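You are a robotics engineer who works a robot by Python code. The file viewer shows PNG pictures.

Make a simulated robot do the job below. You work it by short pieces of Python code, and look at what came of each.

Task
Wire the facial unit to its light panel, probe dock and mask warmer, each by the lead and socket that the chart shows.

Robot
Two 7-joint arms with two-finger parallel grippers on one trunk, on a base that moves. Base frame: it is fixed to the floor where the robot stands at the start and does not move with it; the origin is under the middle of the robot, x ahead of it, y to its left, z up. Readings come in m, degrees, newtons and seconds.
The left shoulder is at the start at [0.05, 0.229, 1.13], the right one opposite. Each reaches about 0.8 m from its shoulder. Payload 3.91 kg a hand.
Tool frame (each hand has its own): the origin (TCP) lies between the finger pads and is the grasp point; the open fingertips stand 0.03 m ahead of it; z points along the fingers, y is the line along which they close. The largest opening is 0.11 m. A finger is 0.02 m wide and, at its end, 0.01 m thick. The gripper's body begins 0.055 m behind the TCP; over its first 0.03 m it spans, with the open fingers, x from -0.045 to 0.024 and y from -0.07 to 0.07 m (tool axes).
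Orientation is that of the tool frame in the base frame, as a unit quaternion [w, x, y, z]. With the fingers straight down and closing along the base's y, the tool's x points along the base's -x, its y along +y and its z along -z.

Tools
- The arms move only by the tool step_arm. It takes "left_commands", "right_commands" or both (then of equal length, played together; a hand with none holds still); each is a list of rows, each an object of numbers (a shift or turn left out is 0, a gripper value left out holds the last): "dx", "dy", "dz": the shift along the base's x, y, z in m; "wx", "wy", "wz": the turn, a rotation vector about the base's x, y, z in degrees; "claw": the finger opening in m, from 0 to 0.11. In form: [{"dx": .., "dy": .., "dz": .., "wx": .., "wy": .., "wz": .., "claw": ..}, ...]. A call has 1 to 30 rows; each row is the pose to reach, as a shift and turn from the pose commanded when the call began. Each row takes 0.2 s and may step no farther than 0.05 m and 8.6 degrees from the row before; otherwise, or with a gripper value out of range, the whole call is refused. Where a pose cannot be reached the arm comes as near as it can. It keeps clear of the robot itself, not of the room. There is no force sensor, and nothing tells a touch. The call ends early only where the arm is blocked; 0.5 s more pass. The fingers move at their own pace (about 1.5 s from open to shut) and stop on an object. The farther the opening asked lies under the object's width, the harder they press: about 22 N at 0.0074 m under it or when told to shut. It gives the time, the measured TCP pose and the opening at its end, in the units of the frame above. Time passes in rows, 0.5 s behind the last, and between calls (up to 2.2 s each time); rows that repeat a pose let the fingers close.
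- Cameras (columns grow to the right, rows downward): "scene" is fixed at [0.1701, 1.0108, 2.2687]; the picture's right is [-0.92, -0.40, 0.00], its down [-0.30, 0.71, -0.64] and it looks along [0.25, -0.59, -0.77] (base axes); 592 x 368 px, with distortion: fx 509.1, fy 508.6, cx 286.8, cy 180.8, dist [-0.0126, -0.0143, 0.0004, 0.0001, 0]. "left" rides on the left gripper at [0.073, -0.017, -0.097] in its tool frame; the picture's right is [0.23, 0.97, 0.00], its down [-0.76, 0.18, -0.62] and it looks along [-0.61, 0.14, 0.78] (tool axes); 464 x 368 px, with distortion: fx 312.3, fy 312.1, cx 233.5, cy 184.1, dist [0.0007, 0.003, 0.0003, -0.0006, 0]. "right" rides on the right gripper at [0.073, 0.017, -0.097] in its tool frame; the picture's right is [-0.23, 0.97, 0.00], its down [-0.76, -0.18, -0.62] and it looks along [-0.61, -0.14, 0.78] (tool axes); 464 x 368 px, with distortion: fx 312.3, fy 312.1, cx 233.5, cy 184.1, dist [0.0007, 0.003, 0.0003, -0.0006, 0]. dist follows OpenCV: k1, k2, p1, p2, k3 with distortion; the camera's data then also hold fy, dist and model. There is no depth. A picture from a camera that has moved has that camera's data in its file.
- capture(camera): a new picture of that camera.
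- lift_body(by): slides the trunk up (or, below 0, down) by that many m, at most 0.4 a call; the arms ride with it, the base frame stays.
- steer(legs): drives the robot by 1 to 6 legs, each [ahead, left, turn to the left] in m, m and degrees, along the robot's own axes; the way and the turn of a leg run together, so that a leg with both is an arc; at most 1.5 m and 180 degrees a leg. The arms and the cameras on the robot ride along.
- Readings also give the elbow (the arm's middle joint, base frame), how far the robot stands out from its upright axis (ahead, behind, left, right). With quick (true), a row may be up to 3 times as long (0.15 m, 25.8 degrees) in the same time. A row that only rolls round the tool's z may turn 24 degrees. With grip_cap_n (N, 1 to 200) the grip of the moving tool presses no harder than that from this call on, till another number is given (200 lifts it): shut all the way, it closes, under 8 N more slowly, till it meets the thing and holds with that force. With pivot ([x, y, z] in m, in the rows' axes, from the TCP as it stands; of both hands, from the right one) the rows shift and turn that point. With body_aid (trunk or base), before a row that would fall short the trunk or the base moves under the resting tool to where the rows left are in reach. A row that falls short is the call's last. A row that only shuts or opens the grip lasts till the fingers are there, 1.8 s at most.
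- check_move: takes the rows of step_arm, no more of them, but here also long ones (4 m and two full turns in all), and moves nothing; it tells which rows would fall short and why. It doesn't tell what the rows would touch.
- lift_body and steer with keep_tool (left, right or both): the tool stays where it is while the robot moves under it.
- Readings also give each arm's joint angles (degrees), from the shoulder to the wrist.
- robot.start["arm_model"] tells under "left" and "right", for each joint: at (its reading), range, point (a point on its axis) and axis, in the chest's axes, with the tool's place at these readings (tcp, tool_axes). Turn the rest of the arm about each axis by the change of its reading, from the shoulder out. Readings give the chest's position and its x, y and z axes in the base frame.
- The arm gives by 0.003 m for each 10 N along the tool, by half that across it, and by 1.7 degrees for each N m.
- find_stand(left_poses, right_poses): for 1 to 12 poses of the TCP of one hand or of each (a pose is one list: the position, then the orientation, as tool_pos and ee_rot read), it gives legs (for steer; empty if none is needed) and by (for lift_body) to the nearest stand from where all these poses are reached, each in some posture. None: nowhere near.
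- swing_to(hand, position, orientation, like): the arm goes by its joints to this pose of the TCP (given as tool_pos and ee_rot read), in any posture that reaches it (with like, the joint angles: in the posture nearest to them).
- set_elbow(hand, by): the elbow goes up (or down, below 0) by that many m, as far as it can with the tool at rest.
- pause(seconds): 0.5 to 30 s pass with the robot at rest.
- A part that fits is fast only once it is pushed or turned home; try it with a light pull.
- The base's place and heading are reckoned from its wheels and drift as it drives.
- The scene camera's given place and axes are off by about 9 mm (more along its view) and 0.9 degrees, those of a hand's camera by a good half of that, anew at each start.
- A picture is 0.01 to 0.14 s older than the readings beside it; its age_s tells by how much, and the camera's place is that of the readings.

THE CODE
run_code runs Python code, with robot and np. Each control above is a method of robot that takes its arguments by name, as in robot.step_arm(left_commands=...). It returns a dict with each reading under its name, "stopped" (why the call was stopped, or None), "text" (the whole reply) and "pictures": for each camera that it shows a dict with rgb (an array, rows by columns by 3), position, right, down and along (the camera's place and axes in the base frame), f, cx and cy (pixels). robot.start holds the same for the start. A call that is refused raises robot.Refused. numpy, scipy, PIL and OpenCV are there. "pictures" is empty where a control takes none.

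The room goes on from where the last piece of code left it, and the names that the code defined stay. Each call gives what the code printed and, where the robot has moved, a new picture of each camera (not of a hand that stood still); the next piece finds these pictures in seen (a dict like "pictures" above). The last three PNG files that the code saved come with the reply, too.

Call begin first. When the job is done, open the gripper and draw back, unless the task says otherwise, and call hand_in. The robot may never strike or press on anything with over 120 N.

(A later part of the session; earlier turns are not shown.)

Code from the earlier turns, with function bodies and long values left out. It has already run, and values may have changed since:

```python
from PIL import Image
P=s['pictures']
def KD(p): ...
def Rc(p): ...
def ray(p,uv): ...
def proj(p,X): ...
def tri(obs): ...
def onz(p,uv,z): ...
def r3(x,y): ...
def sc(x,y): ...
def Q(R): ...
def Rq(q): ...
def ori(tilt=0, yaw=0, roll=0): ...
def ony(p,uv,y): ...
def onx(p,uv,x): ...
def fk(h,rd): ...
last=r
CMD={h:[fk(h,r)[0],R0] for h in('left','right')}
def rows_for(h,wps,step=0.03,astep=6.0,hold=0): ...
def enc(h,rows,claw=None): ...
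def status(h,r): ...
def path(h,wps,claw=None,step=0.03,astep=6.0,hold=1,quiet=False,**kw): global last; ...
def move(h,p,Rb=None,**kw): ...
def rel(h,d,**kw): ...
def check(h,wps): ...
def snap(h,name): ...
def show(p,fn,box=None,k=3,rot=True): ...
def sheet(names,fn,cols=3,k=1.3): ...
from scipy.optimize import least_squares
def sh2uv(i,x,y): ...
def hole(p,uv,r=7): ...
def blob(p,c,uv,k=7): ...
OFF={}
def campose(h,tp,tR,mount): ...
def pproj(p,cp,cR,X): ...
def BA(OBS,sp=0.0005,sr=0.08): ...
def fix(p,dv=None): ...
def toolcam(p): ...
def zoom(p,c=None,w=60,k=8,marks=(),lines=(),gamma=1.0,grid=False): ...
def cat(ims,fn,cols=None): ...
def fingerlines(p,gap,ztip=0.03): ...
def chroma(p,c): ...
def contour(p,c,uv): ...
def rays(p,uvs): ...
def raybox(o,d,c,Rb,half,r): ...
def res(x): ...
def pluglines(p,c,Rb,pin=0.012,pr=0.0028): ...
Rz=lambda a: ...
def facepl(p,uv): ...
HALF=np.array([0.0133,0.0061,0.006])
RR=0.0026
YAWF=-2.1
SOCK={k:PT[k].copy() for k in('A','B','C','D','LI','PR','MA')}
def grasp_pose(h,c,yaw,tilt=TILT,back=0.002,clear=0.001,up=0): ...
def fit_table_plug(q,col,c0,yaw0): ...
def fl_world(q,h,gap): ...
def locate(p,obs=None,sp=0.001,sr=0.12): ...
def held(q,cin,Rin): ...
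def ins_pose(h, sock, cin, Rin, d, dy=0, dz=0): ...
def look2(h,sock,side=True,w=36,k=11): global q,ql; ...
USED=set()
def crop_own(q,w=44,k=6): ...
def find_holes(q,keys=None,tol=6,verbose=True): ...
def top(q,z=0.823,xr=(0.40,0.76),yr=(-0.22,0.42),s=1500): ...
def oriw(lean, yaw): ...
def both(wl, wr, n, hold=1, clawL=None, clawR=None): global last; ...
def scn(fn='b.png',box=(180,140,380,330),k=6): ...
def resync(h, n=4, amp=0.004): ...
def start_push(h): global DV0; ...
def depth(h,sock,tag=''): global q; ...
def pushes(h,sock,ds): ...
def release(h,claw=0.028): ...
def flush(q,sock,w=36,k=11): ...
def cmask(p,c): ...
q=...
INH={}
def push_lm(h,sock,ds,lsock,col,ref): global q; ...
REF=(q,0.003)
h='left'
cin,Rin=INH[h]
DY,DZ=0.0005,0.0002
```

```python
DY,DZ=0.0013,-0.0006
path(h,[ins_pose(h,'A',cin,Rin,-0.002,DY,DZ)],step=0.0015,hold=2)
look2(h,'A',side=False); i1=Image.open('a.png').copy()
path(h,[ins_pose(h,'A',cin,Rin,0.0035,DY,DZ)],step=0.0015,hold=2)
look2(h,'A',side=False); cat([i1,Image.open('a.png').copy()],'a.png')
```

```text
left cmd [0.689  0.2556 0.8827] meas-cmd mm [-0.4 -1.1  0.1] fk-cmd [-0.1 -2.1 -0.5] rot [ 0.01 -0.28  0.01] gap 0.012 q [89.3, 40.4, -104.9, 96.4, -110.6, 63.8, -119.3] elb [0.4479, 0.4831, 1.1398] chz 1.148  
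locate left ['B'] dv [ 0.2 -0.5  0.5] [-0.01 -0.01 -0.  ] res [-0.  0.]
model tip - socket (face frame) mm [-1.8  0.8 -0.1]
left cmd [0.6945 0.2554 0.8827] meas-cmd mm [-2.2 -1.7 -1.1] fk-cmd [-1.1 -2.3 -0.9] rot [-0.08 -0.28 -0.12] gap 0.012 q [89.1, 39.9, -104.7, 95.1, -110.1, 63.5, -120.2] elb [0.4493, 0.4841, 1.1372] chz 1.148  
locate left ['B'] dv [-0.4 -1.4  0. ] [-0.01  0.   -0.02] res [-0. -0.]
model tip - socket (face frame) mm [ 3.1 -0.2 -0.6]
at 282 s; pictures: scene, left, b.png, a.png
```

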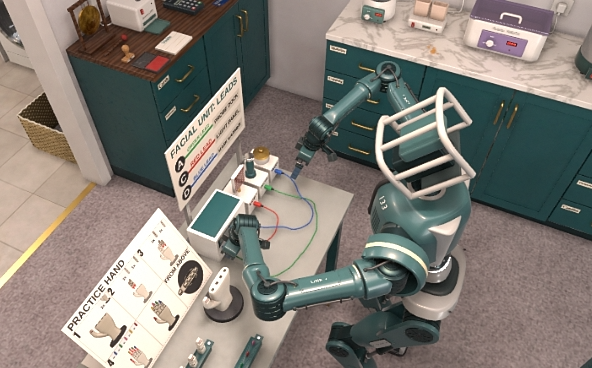

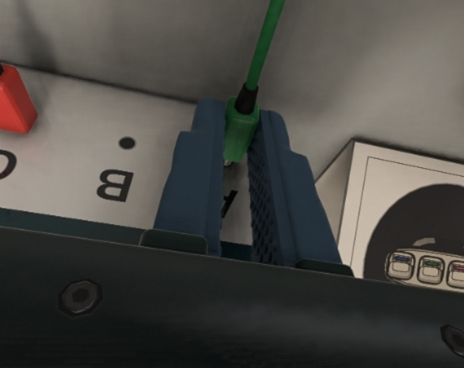

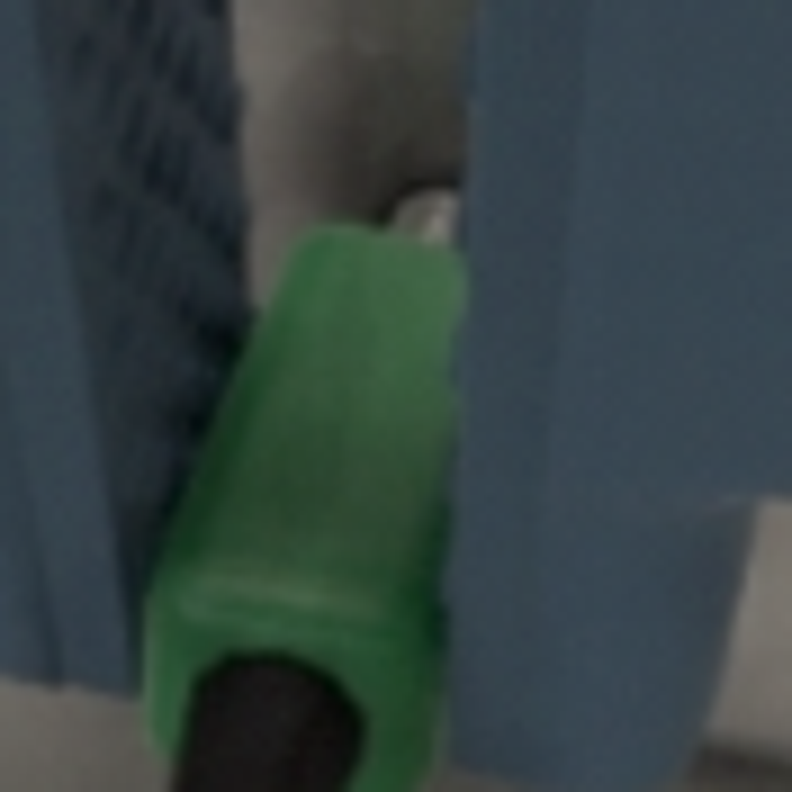

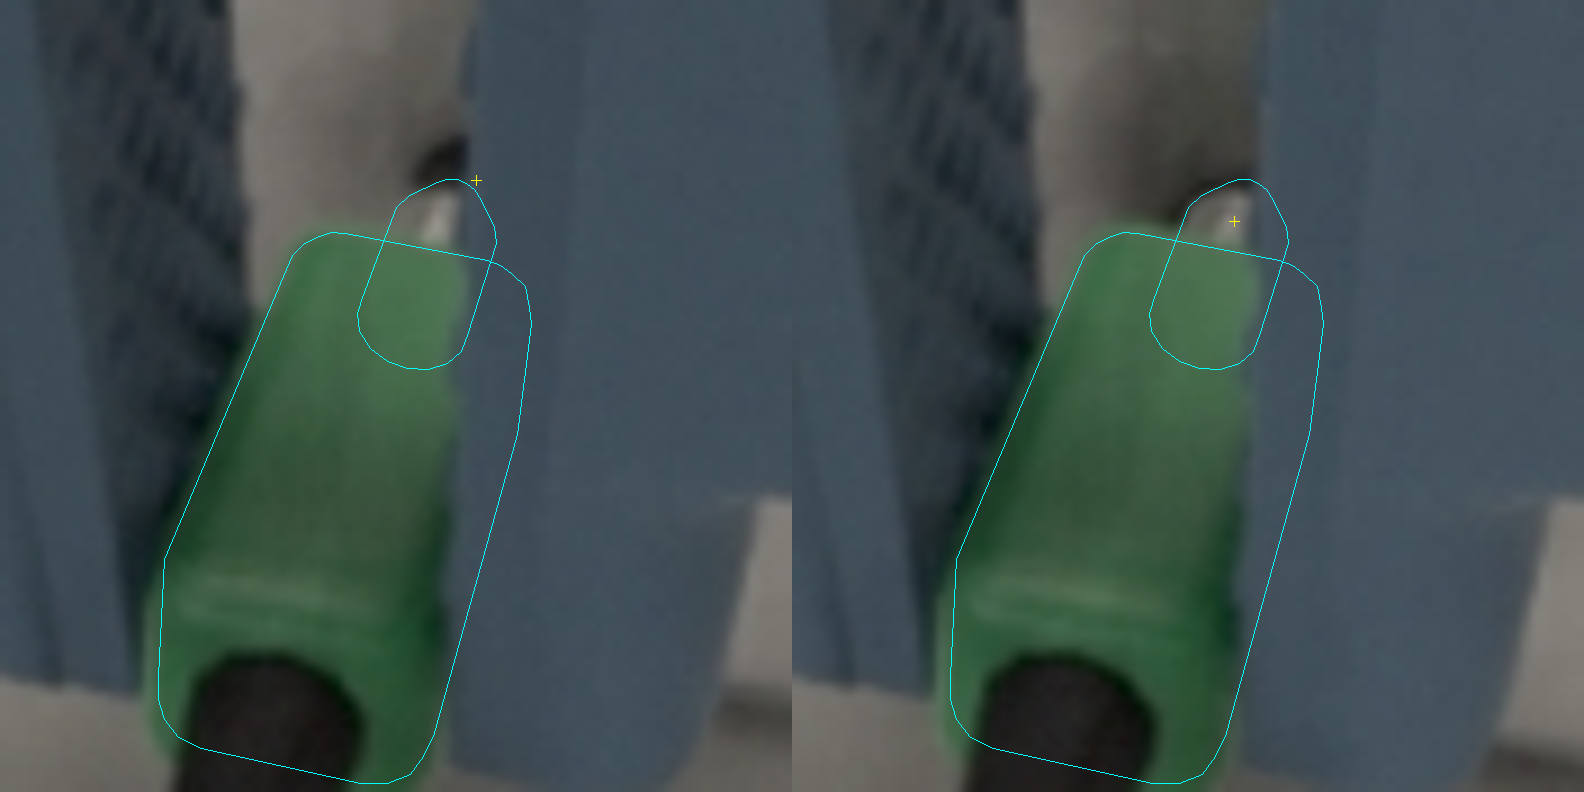

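```python
start_push(h); pushes(h,'A',(0.009,0.013,0.016,0.018,0.0195))
```

```text
0.009 ['B'] ==> tip [ 6.1 -0.2 -0.6] meas lag -2.2 gap 0.012
0.013 ['B'] ==> tip [ 9.9 -0.2 -0.6] meas lag -3.4 gap 0.012
0.016 ['B'] ==> tip [11.4 -0.2 -0.6] meas lag -2.8 gap 0.012
0.018 ['B'] ==> tip [11.5 -0.2 -0.7] meas lag -4.7 gap 0.012
0.0195 ['B'] ==> tip [11.7 -0.2 -0.7] meas lag -7.2 gap 0.012
at 288 s; pictures: scene, left, a.png
```

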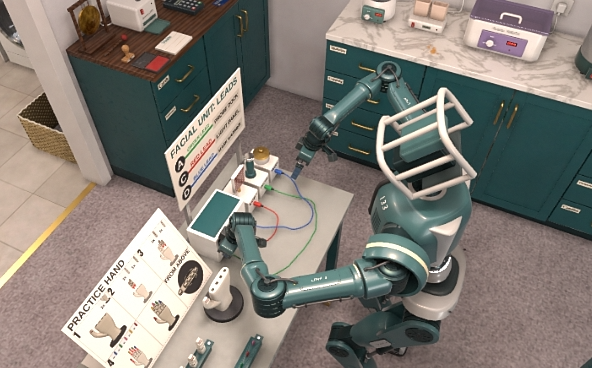

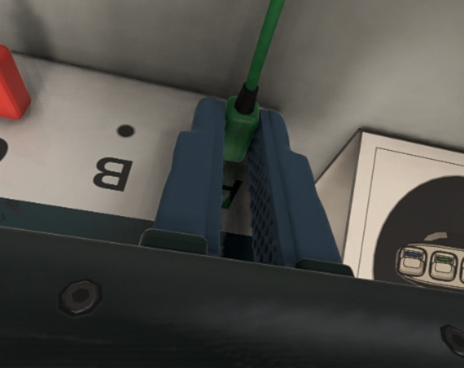

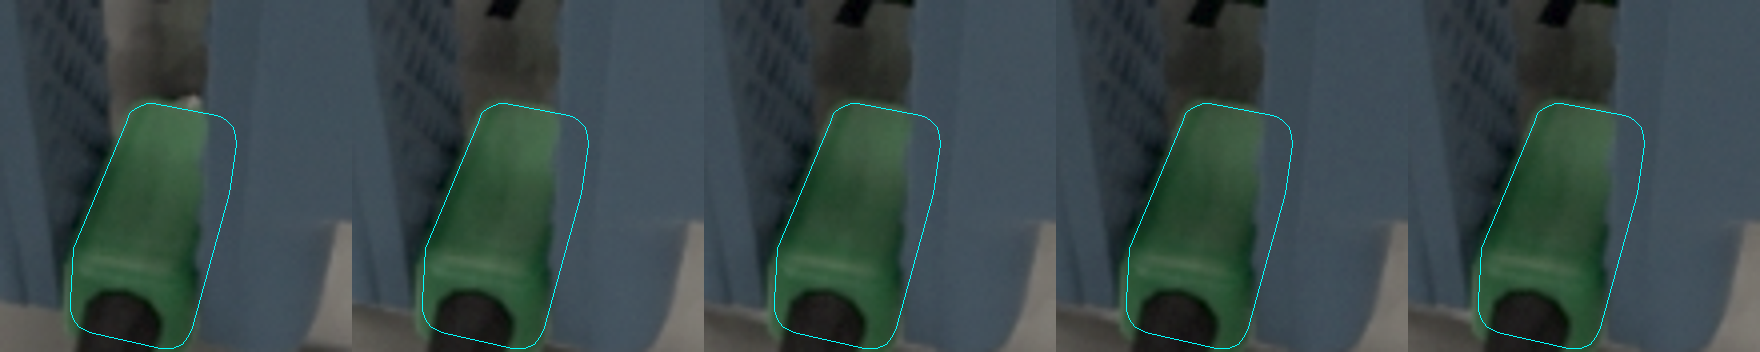

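```python
pushes(h,'A',(0.010,0.018,0.012))
release(h,0.026)
path(h,[([0.61,0.25,0.96],ori(18,-10))],hold=0,quiet=True)
path(h,[([0.60,0.24,0.95],ori(12,-40))],claw=0.11,hold=5)
V1=locate(snap('left','f1'))
move(h,[0.62,0.17,0.95],ori(0,-5),hold=2); V2=locate(snap('left','f2'))
move(h,[0.50,0.33,1.06],ori(12,0),hold=1)
move('right',[0.62,0.06,0.935],ori(18,48),hold=3); V3=locate(snap('right','f3'))
move('right',[0.62,0.16,0.94],ori(8,15),hold=3); V4=locate(snap('right','f4'))
COL=dict(A='g',C='r',D='b',LI='r',PR='g',MA='b')
def gapfit(k,views,freeyz=True):
    Rw=Rz(YAWF); c0=SOCK[k]+Rw.apply([-HALF[0],0,0]); RYs=[]
    for v in views:
        uv=proj(v,c0)[0]
        if not(20<uv[0]<444 and 20<uv[1]<348): continue
        ct=contour(v,COL[k],uv)
        if ct is not None and len(ct)>30: RYs.append(rays(v,ct))
    f=lambda x:np.concatenate([raybox(o,d,c0+Rw.apply(x[:3]),Rw,HALF+x[3],RR)*1e3 for o,d in RYs]+[x[1:3]/0.0005])
    s_=least_squares(f,np.zeros(4),loss='cauchy',f_scale=0.25,x_scale=1e-3); print(k,len(RYs),'views; offset mm',np.round(s_.x*1e3,2),'med',np.median(np.abs(s_.fun)).round(2))
for k in 'ACD': gapfit(k,[V1,V2,V3,V4])
cat([zoom(v,proj(v,SOCK['C']+[-0.015,0.02,0])[0],w=(130,70),k=3,gamma=0.8) for v in(V1,V2,V3,V4)],'b.png',2)
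```

```text
0.01 ['B'] ==> tip [11.5 -0.2 -0.6] meas lag 1.9 gap 0.012
0.018 ['B'] ==> tip [11.7 -0.2 -0.7] meas lag -5.7 gap 0.012
0.012 ['B'] ==> tip [11.5 -0.2 -0.6] meas lag 0.0 gap 0.012
left cmd [0.6  0.24 0.95] meas-cmd mm [ 1.3 -2.  -0.1] fk-cmd [ 0.8 -0.4 -0.9] rot [0.1  0.36 0.02] gap 0.11 q [98.5, 48.4, -102.2, 111.7, -91.4, 71.6, -156.4] elb [0.4167, 0.5176, 1.1741] chz 1.1446  
locate left ['B'] dv [-0.4  0.6 -0.7] [0.02 0.03 0.02] res [ 0. -0.]
left cmd [0.62 0.17 0.95] meas-cmd mm [ 1.2 -0.5 -0.9] fk-cmd [-0.7 -1.9  0.2] rot [-0.12 -0.11 -0.04] gap 0.11 q [98.5, 28.5, -102.2, 94.8, -83.1, 81.2, -120.1] elb [0.4753, 0.4324, 1.1831] chz 1.1455  
locate left ['B'] dv [ 0.8 -0.3  0.7] [-0.   -0.04 -0.02] res [-0.  0.]
left cmd [0.5  0.33 1.06] meas-cmd mm [ 0.  -0.3  1. ] fk-cmd [ 0.4 -0.4  2.4] rot [-0.22  0.07 -0.14] gap 0.11 q [114.9, 70.4, -95.2, 132.6, -82.1, 92.1, -117.8] elb [0.3108, 0.5851, 1.2023] chz 1.1514  
right cmd [0.62  0.06  0.935] meas-cmd mm [-1.3 -2.  -0.9] fk-cmd [-0.8 -1.4  0.4] rot [-0.01  0.1   0.05] gap 0.1101 q [97.7, 23.3, -105.7, 100.4, -94.5, 60.7, -149.1] elb [0.4907, -0.2633, 1.1841] chz 1.1514  
locate right ['B'] dv [ 0.1 -1.1 -1.5] [-0.08  0.04 -0.03] res [-0.1 -0.1]
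right cmd [0.62 0.16 0.94] meas-cmd mm [-0.2 -0.3 -2.1] fk-cmd [ 0.2 -1.3 -0.3] rot [-0.14 -0.    0.19] gap 0.1101 q [98.3, -2.1, -104.6, 76.2, -85.5, 74.0, -117.4] elb [0.5046, -0.1301, 1.1863] chz 1.148  
locate right ['B'] dv [-0.4 -1.  -0.8] [-0.03  0.03 -0.02] res [-0. -0.]
A 4 views; offset mm [-0.47  0.12  0.4  -0.01] med 0.12
C 4 views; offset mm [-0.42  0.06  0.52  0.02] med 0.16
D 4 views; offset mm [-0.39  0.05  0.87 -0.12] med 0.21
at 307 s; pictures: scene, right, left, a.png, b.png
```

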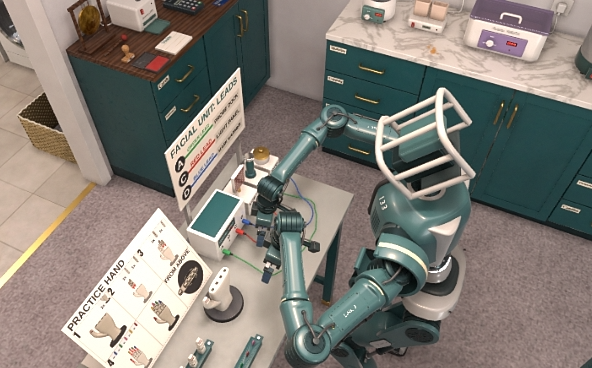

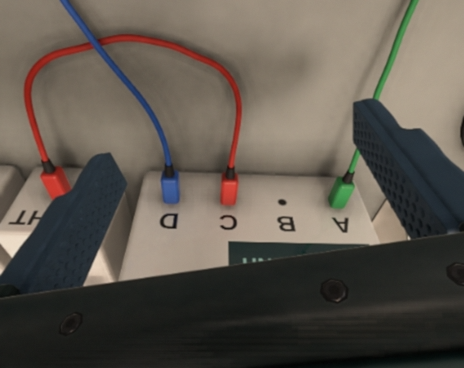

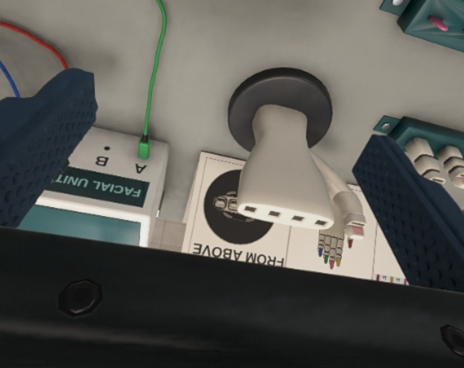

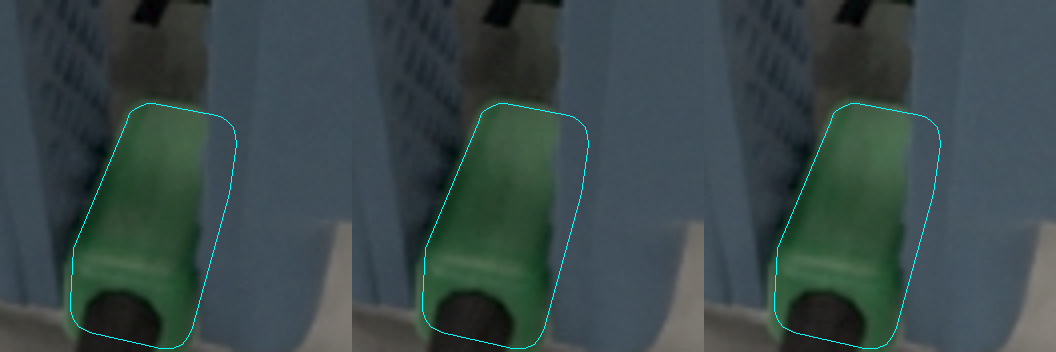

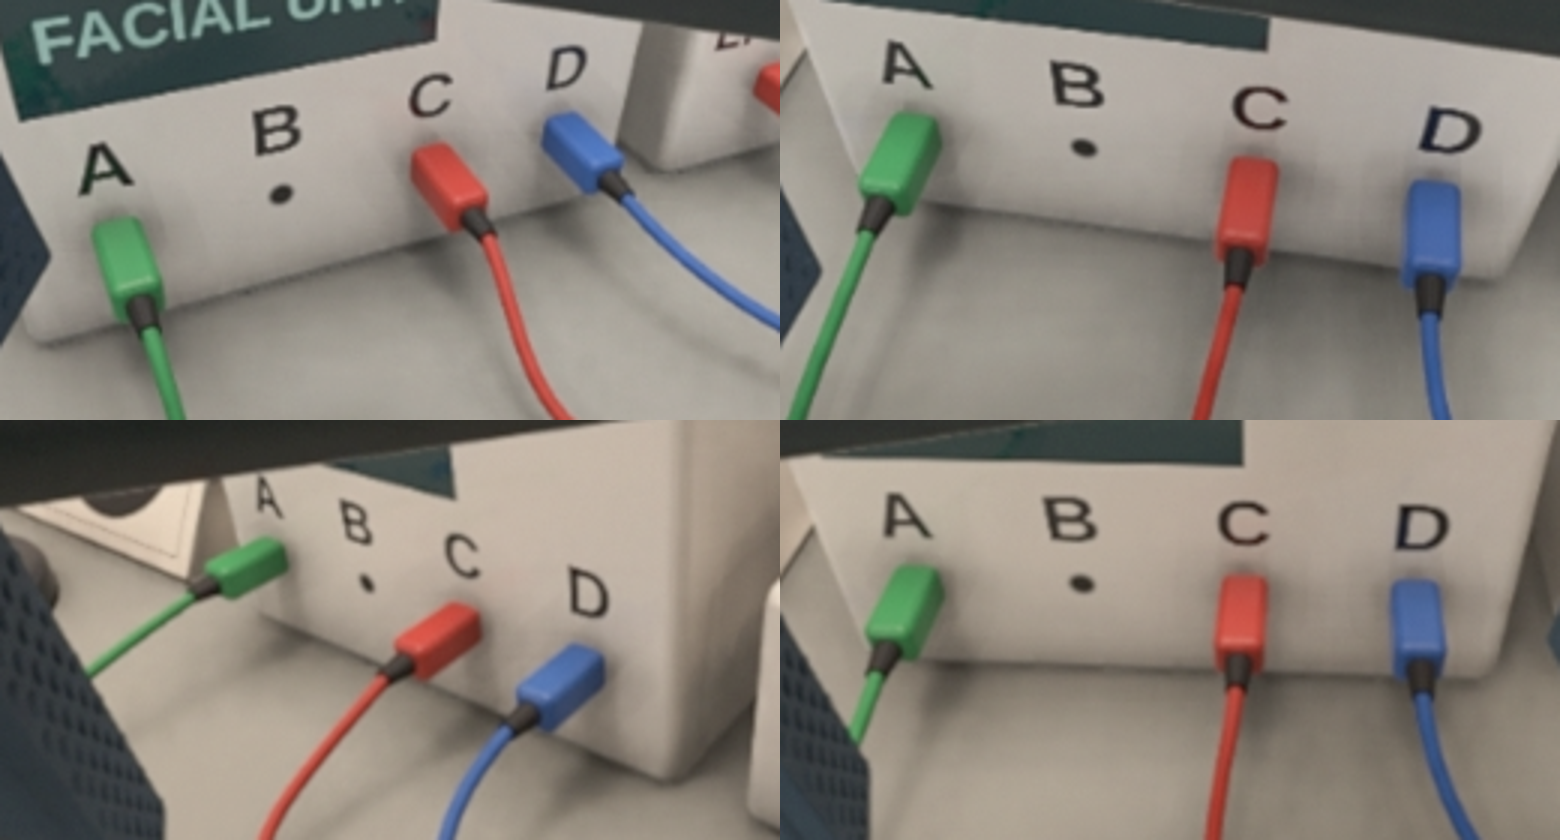

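```python
move('right',[0.60,0.02,0.95],ori(12,-40),hold=3); W1=fix(snap('right','f5'))
move('right',[0.615,-0.05,0.95],ori(3,0),hold=3); W2=fix(snap('right','f6'))
move('right',[0.60,-0.11,0.95],ori(12,35),hold=3); W3=fix(snap('right','f7'))
for k in('LI','PR','MA'): gapfit(k,[W1,W2,W3])
cat([zoom(v,proj(v,SOCK['PR']+[-0.015,0.0,0])[0],w=(150,80),k=3,gamma=0.8) for v in(W1,W2,W3)],'a.png',2)
move('right',[0.50,-0.20,1.10],ori(10,0),hold=1)
move('left',[0.48,0.42,1.12],ori(12,0),hold=1)
r=robot.pause(seconds=3); print(r['text'])
a=Image.fromarray(P['scene']['rgb']).crop((120,120,380,368)).resize((910,868),Image.BICUBIC); b=Image.fromarray(snap('scene','s')['rgb']).crop((120,120,380,368)).resize((910,868),Image.BICUBIC)
cat([a,b],'b.png')
```

```text
right cmd [0.6  0.02 0.95] meas-cmd mm [-0.2 -1.2  1.6] fk-cmd [-1.  -0.5  0.7] rot [ 0.2  -0.05 -0.09] gap 0.1101 q [106.1, 17.1, -111.2, 99.8, -87.8, 77.5, -59.2] elb [0.4897, -0.2327, 1.2254] chz 1.1493  
right cmd [ 0.615 -0.05   0.95 ] meas-cmd mm [-0.8 -1.  -0.6] fk-cmd [-0.7 -0.5  0.1] rot [ 0.01  0.14 -0.23] gap 0.1101 q [103.1, 32.3, -108.6, 100.2, -83.6, 75.7, -114.1] elb [0.4648, -0.3085, 1.2039] chz 1.1493  
right cmd [ 0.6  -0.11  0.95] meas-cmd mm [-1.3 -1.1 -0.4] fk-cmd [-0.6 -0.3  0.4] rot [0.15 0.12 0.03] gap 0.1101 q [104.0, 49.5, -109.6, 112.7, -90.5, 67.6, -152.3] elb [0.4094, -0.3803, 1.195] chz 1.1491  
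LI 2 views; offset mm [ 1.27  0.11 -0.55  0.05] med 0.37
PR 3 views; offset mm [ 0.02 -0.28  0.09 -0.03] med 0.17
MA 3 views; offset mm [ 0.31  0.17  0.54 -0.07] med 0.17
right cmd [ 0.5 -0.2  1.1] meas-cmd mm [-0.6 -1.   0.2] fk-cmd [ 0.5 -0.8 -0.1] rot [ 0.02 -0.1  -0.23] gap 0.1101 q [126.8, 69.8, -100.7, 127.4, -74.0, 95.9, -122.2] elb [0.3, -0.4401, 1.2199] chz 1.148  
left cmd [0.48 0.42 1.12] meas-cmd mm [-3.  -2.  -0.1] fk-cmd [-2.1 -0.7 -0.1] rot [-0.22  0.07 -0.14] gap 0.11 q [120.8, 84.1, -87.4, 126.3, -75.4, 105.7, -135.7] elb [0.242, 0.6075, 1.1749] chz 1.148  
clock: 320.3
left_tool_pos: [0.4769, 0.4178, 1.1195]
left_ee_rot: [0.104, 0.0, 0.995, -0.001]
left_finger_gap: 0.11
left_joint angles: [120.7, 84.0, -87.5, 126.4, -75.4, 105.7, -135.6]
left_elbow: [0.242, 0.6075, 1.1749]
right_tool_pos: [0.4997, -0.2009, 1.0999]
right_ee_rot: [0.088, 0.001, 0.996, 0.0]
right_finger_gap: 0.1101
right_joint angles: [126.7, 69.8, -100.7, 127.4, -74.1, 95.9, -122.2]
right_elbow: [0.3, -0.4401, 1.2199]
trunk travel left (down, up): [-0.368, 0.135]
robot x, y, heading: [0.143, 0.0737, 0.2]
stands out: [0.387, 0.295, 0.598, 0.577]
chest position: [0.1477, 0.0713, 1.148]
chest axes: [[1.0, -0.0002, 0.0], [0.0002, 1.0, 0.0], [0.0, 0.0, 1.0]]
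at 320 s; pictures: scene, right, left, a.png, b.png
```

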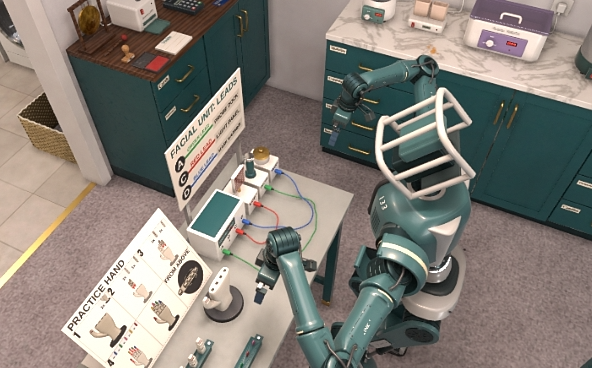

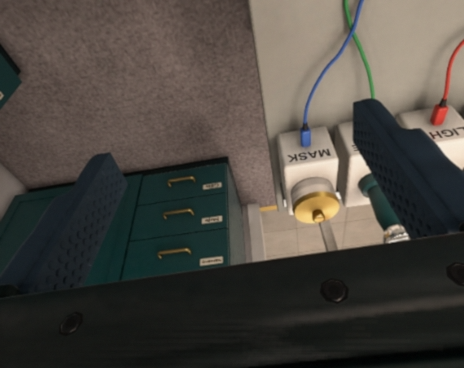

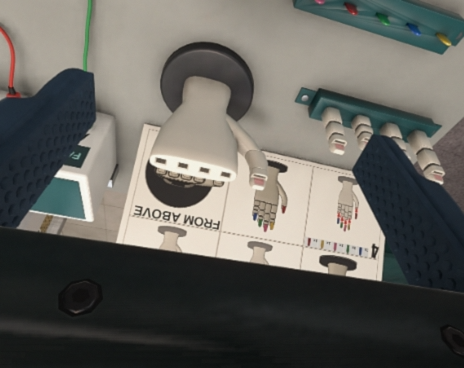

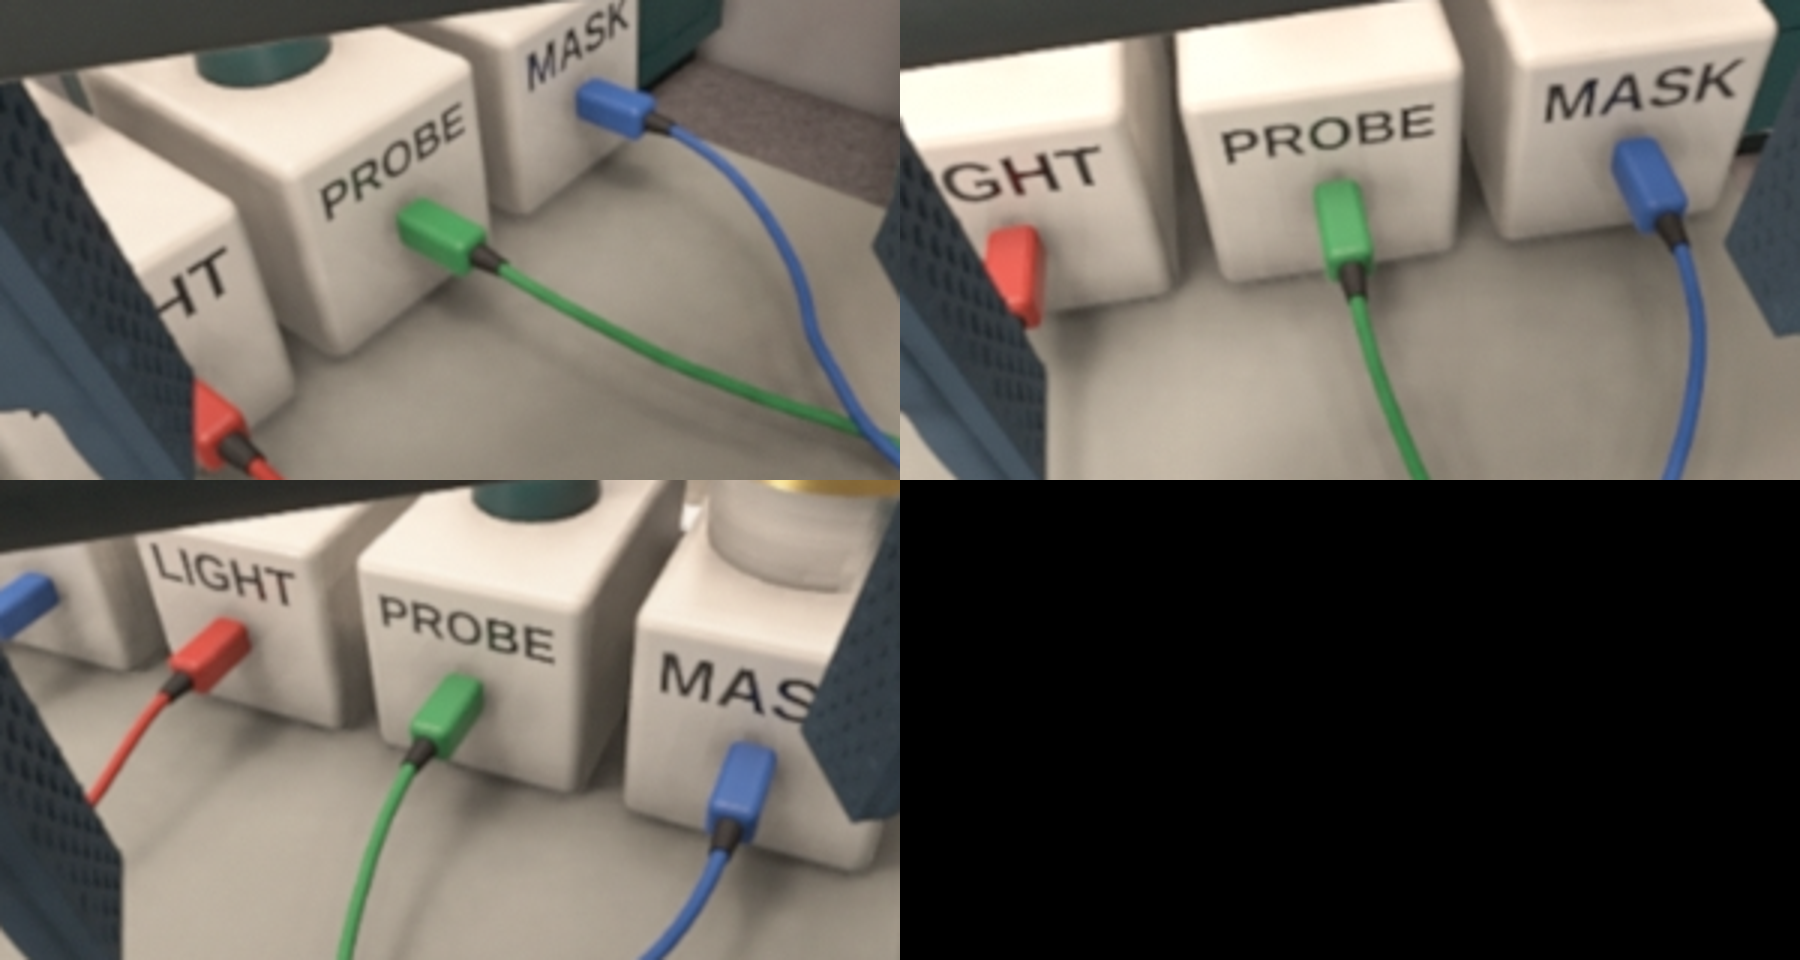

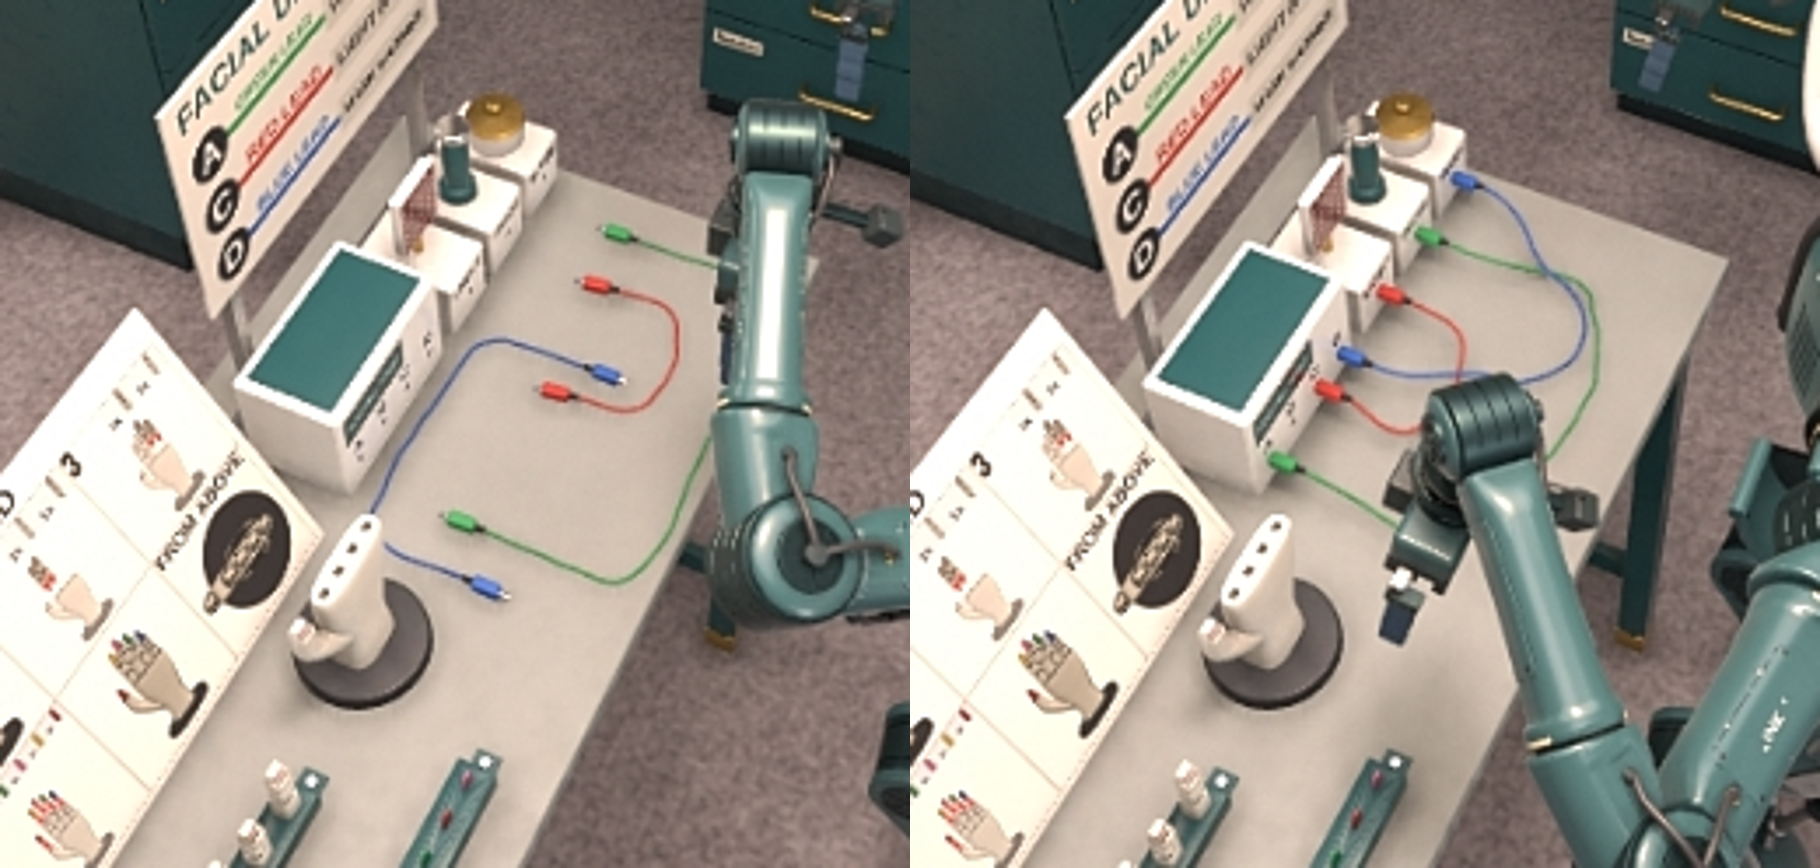

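Request:
hand_in()

```text
Handed in.
```

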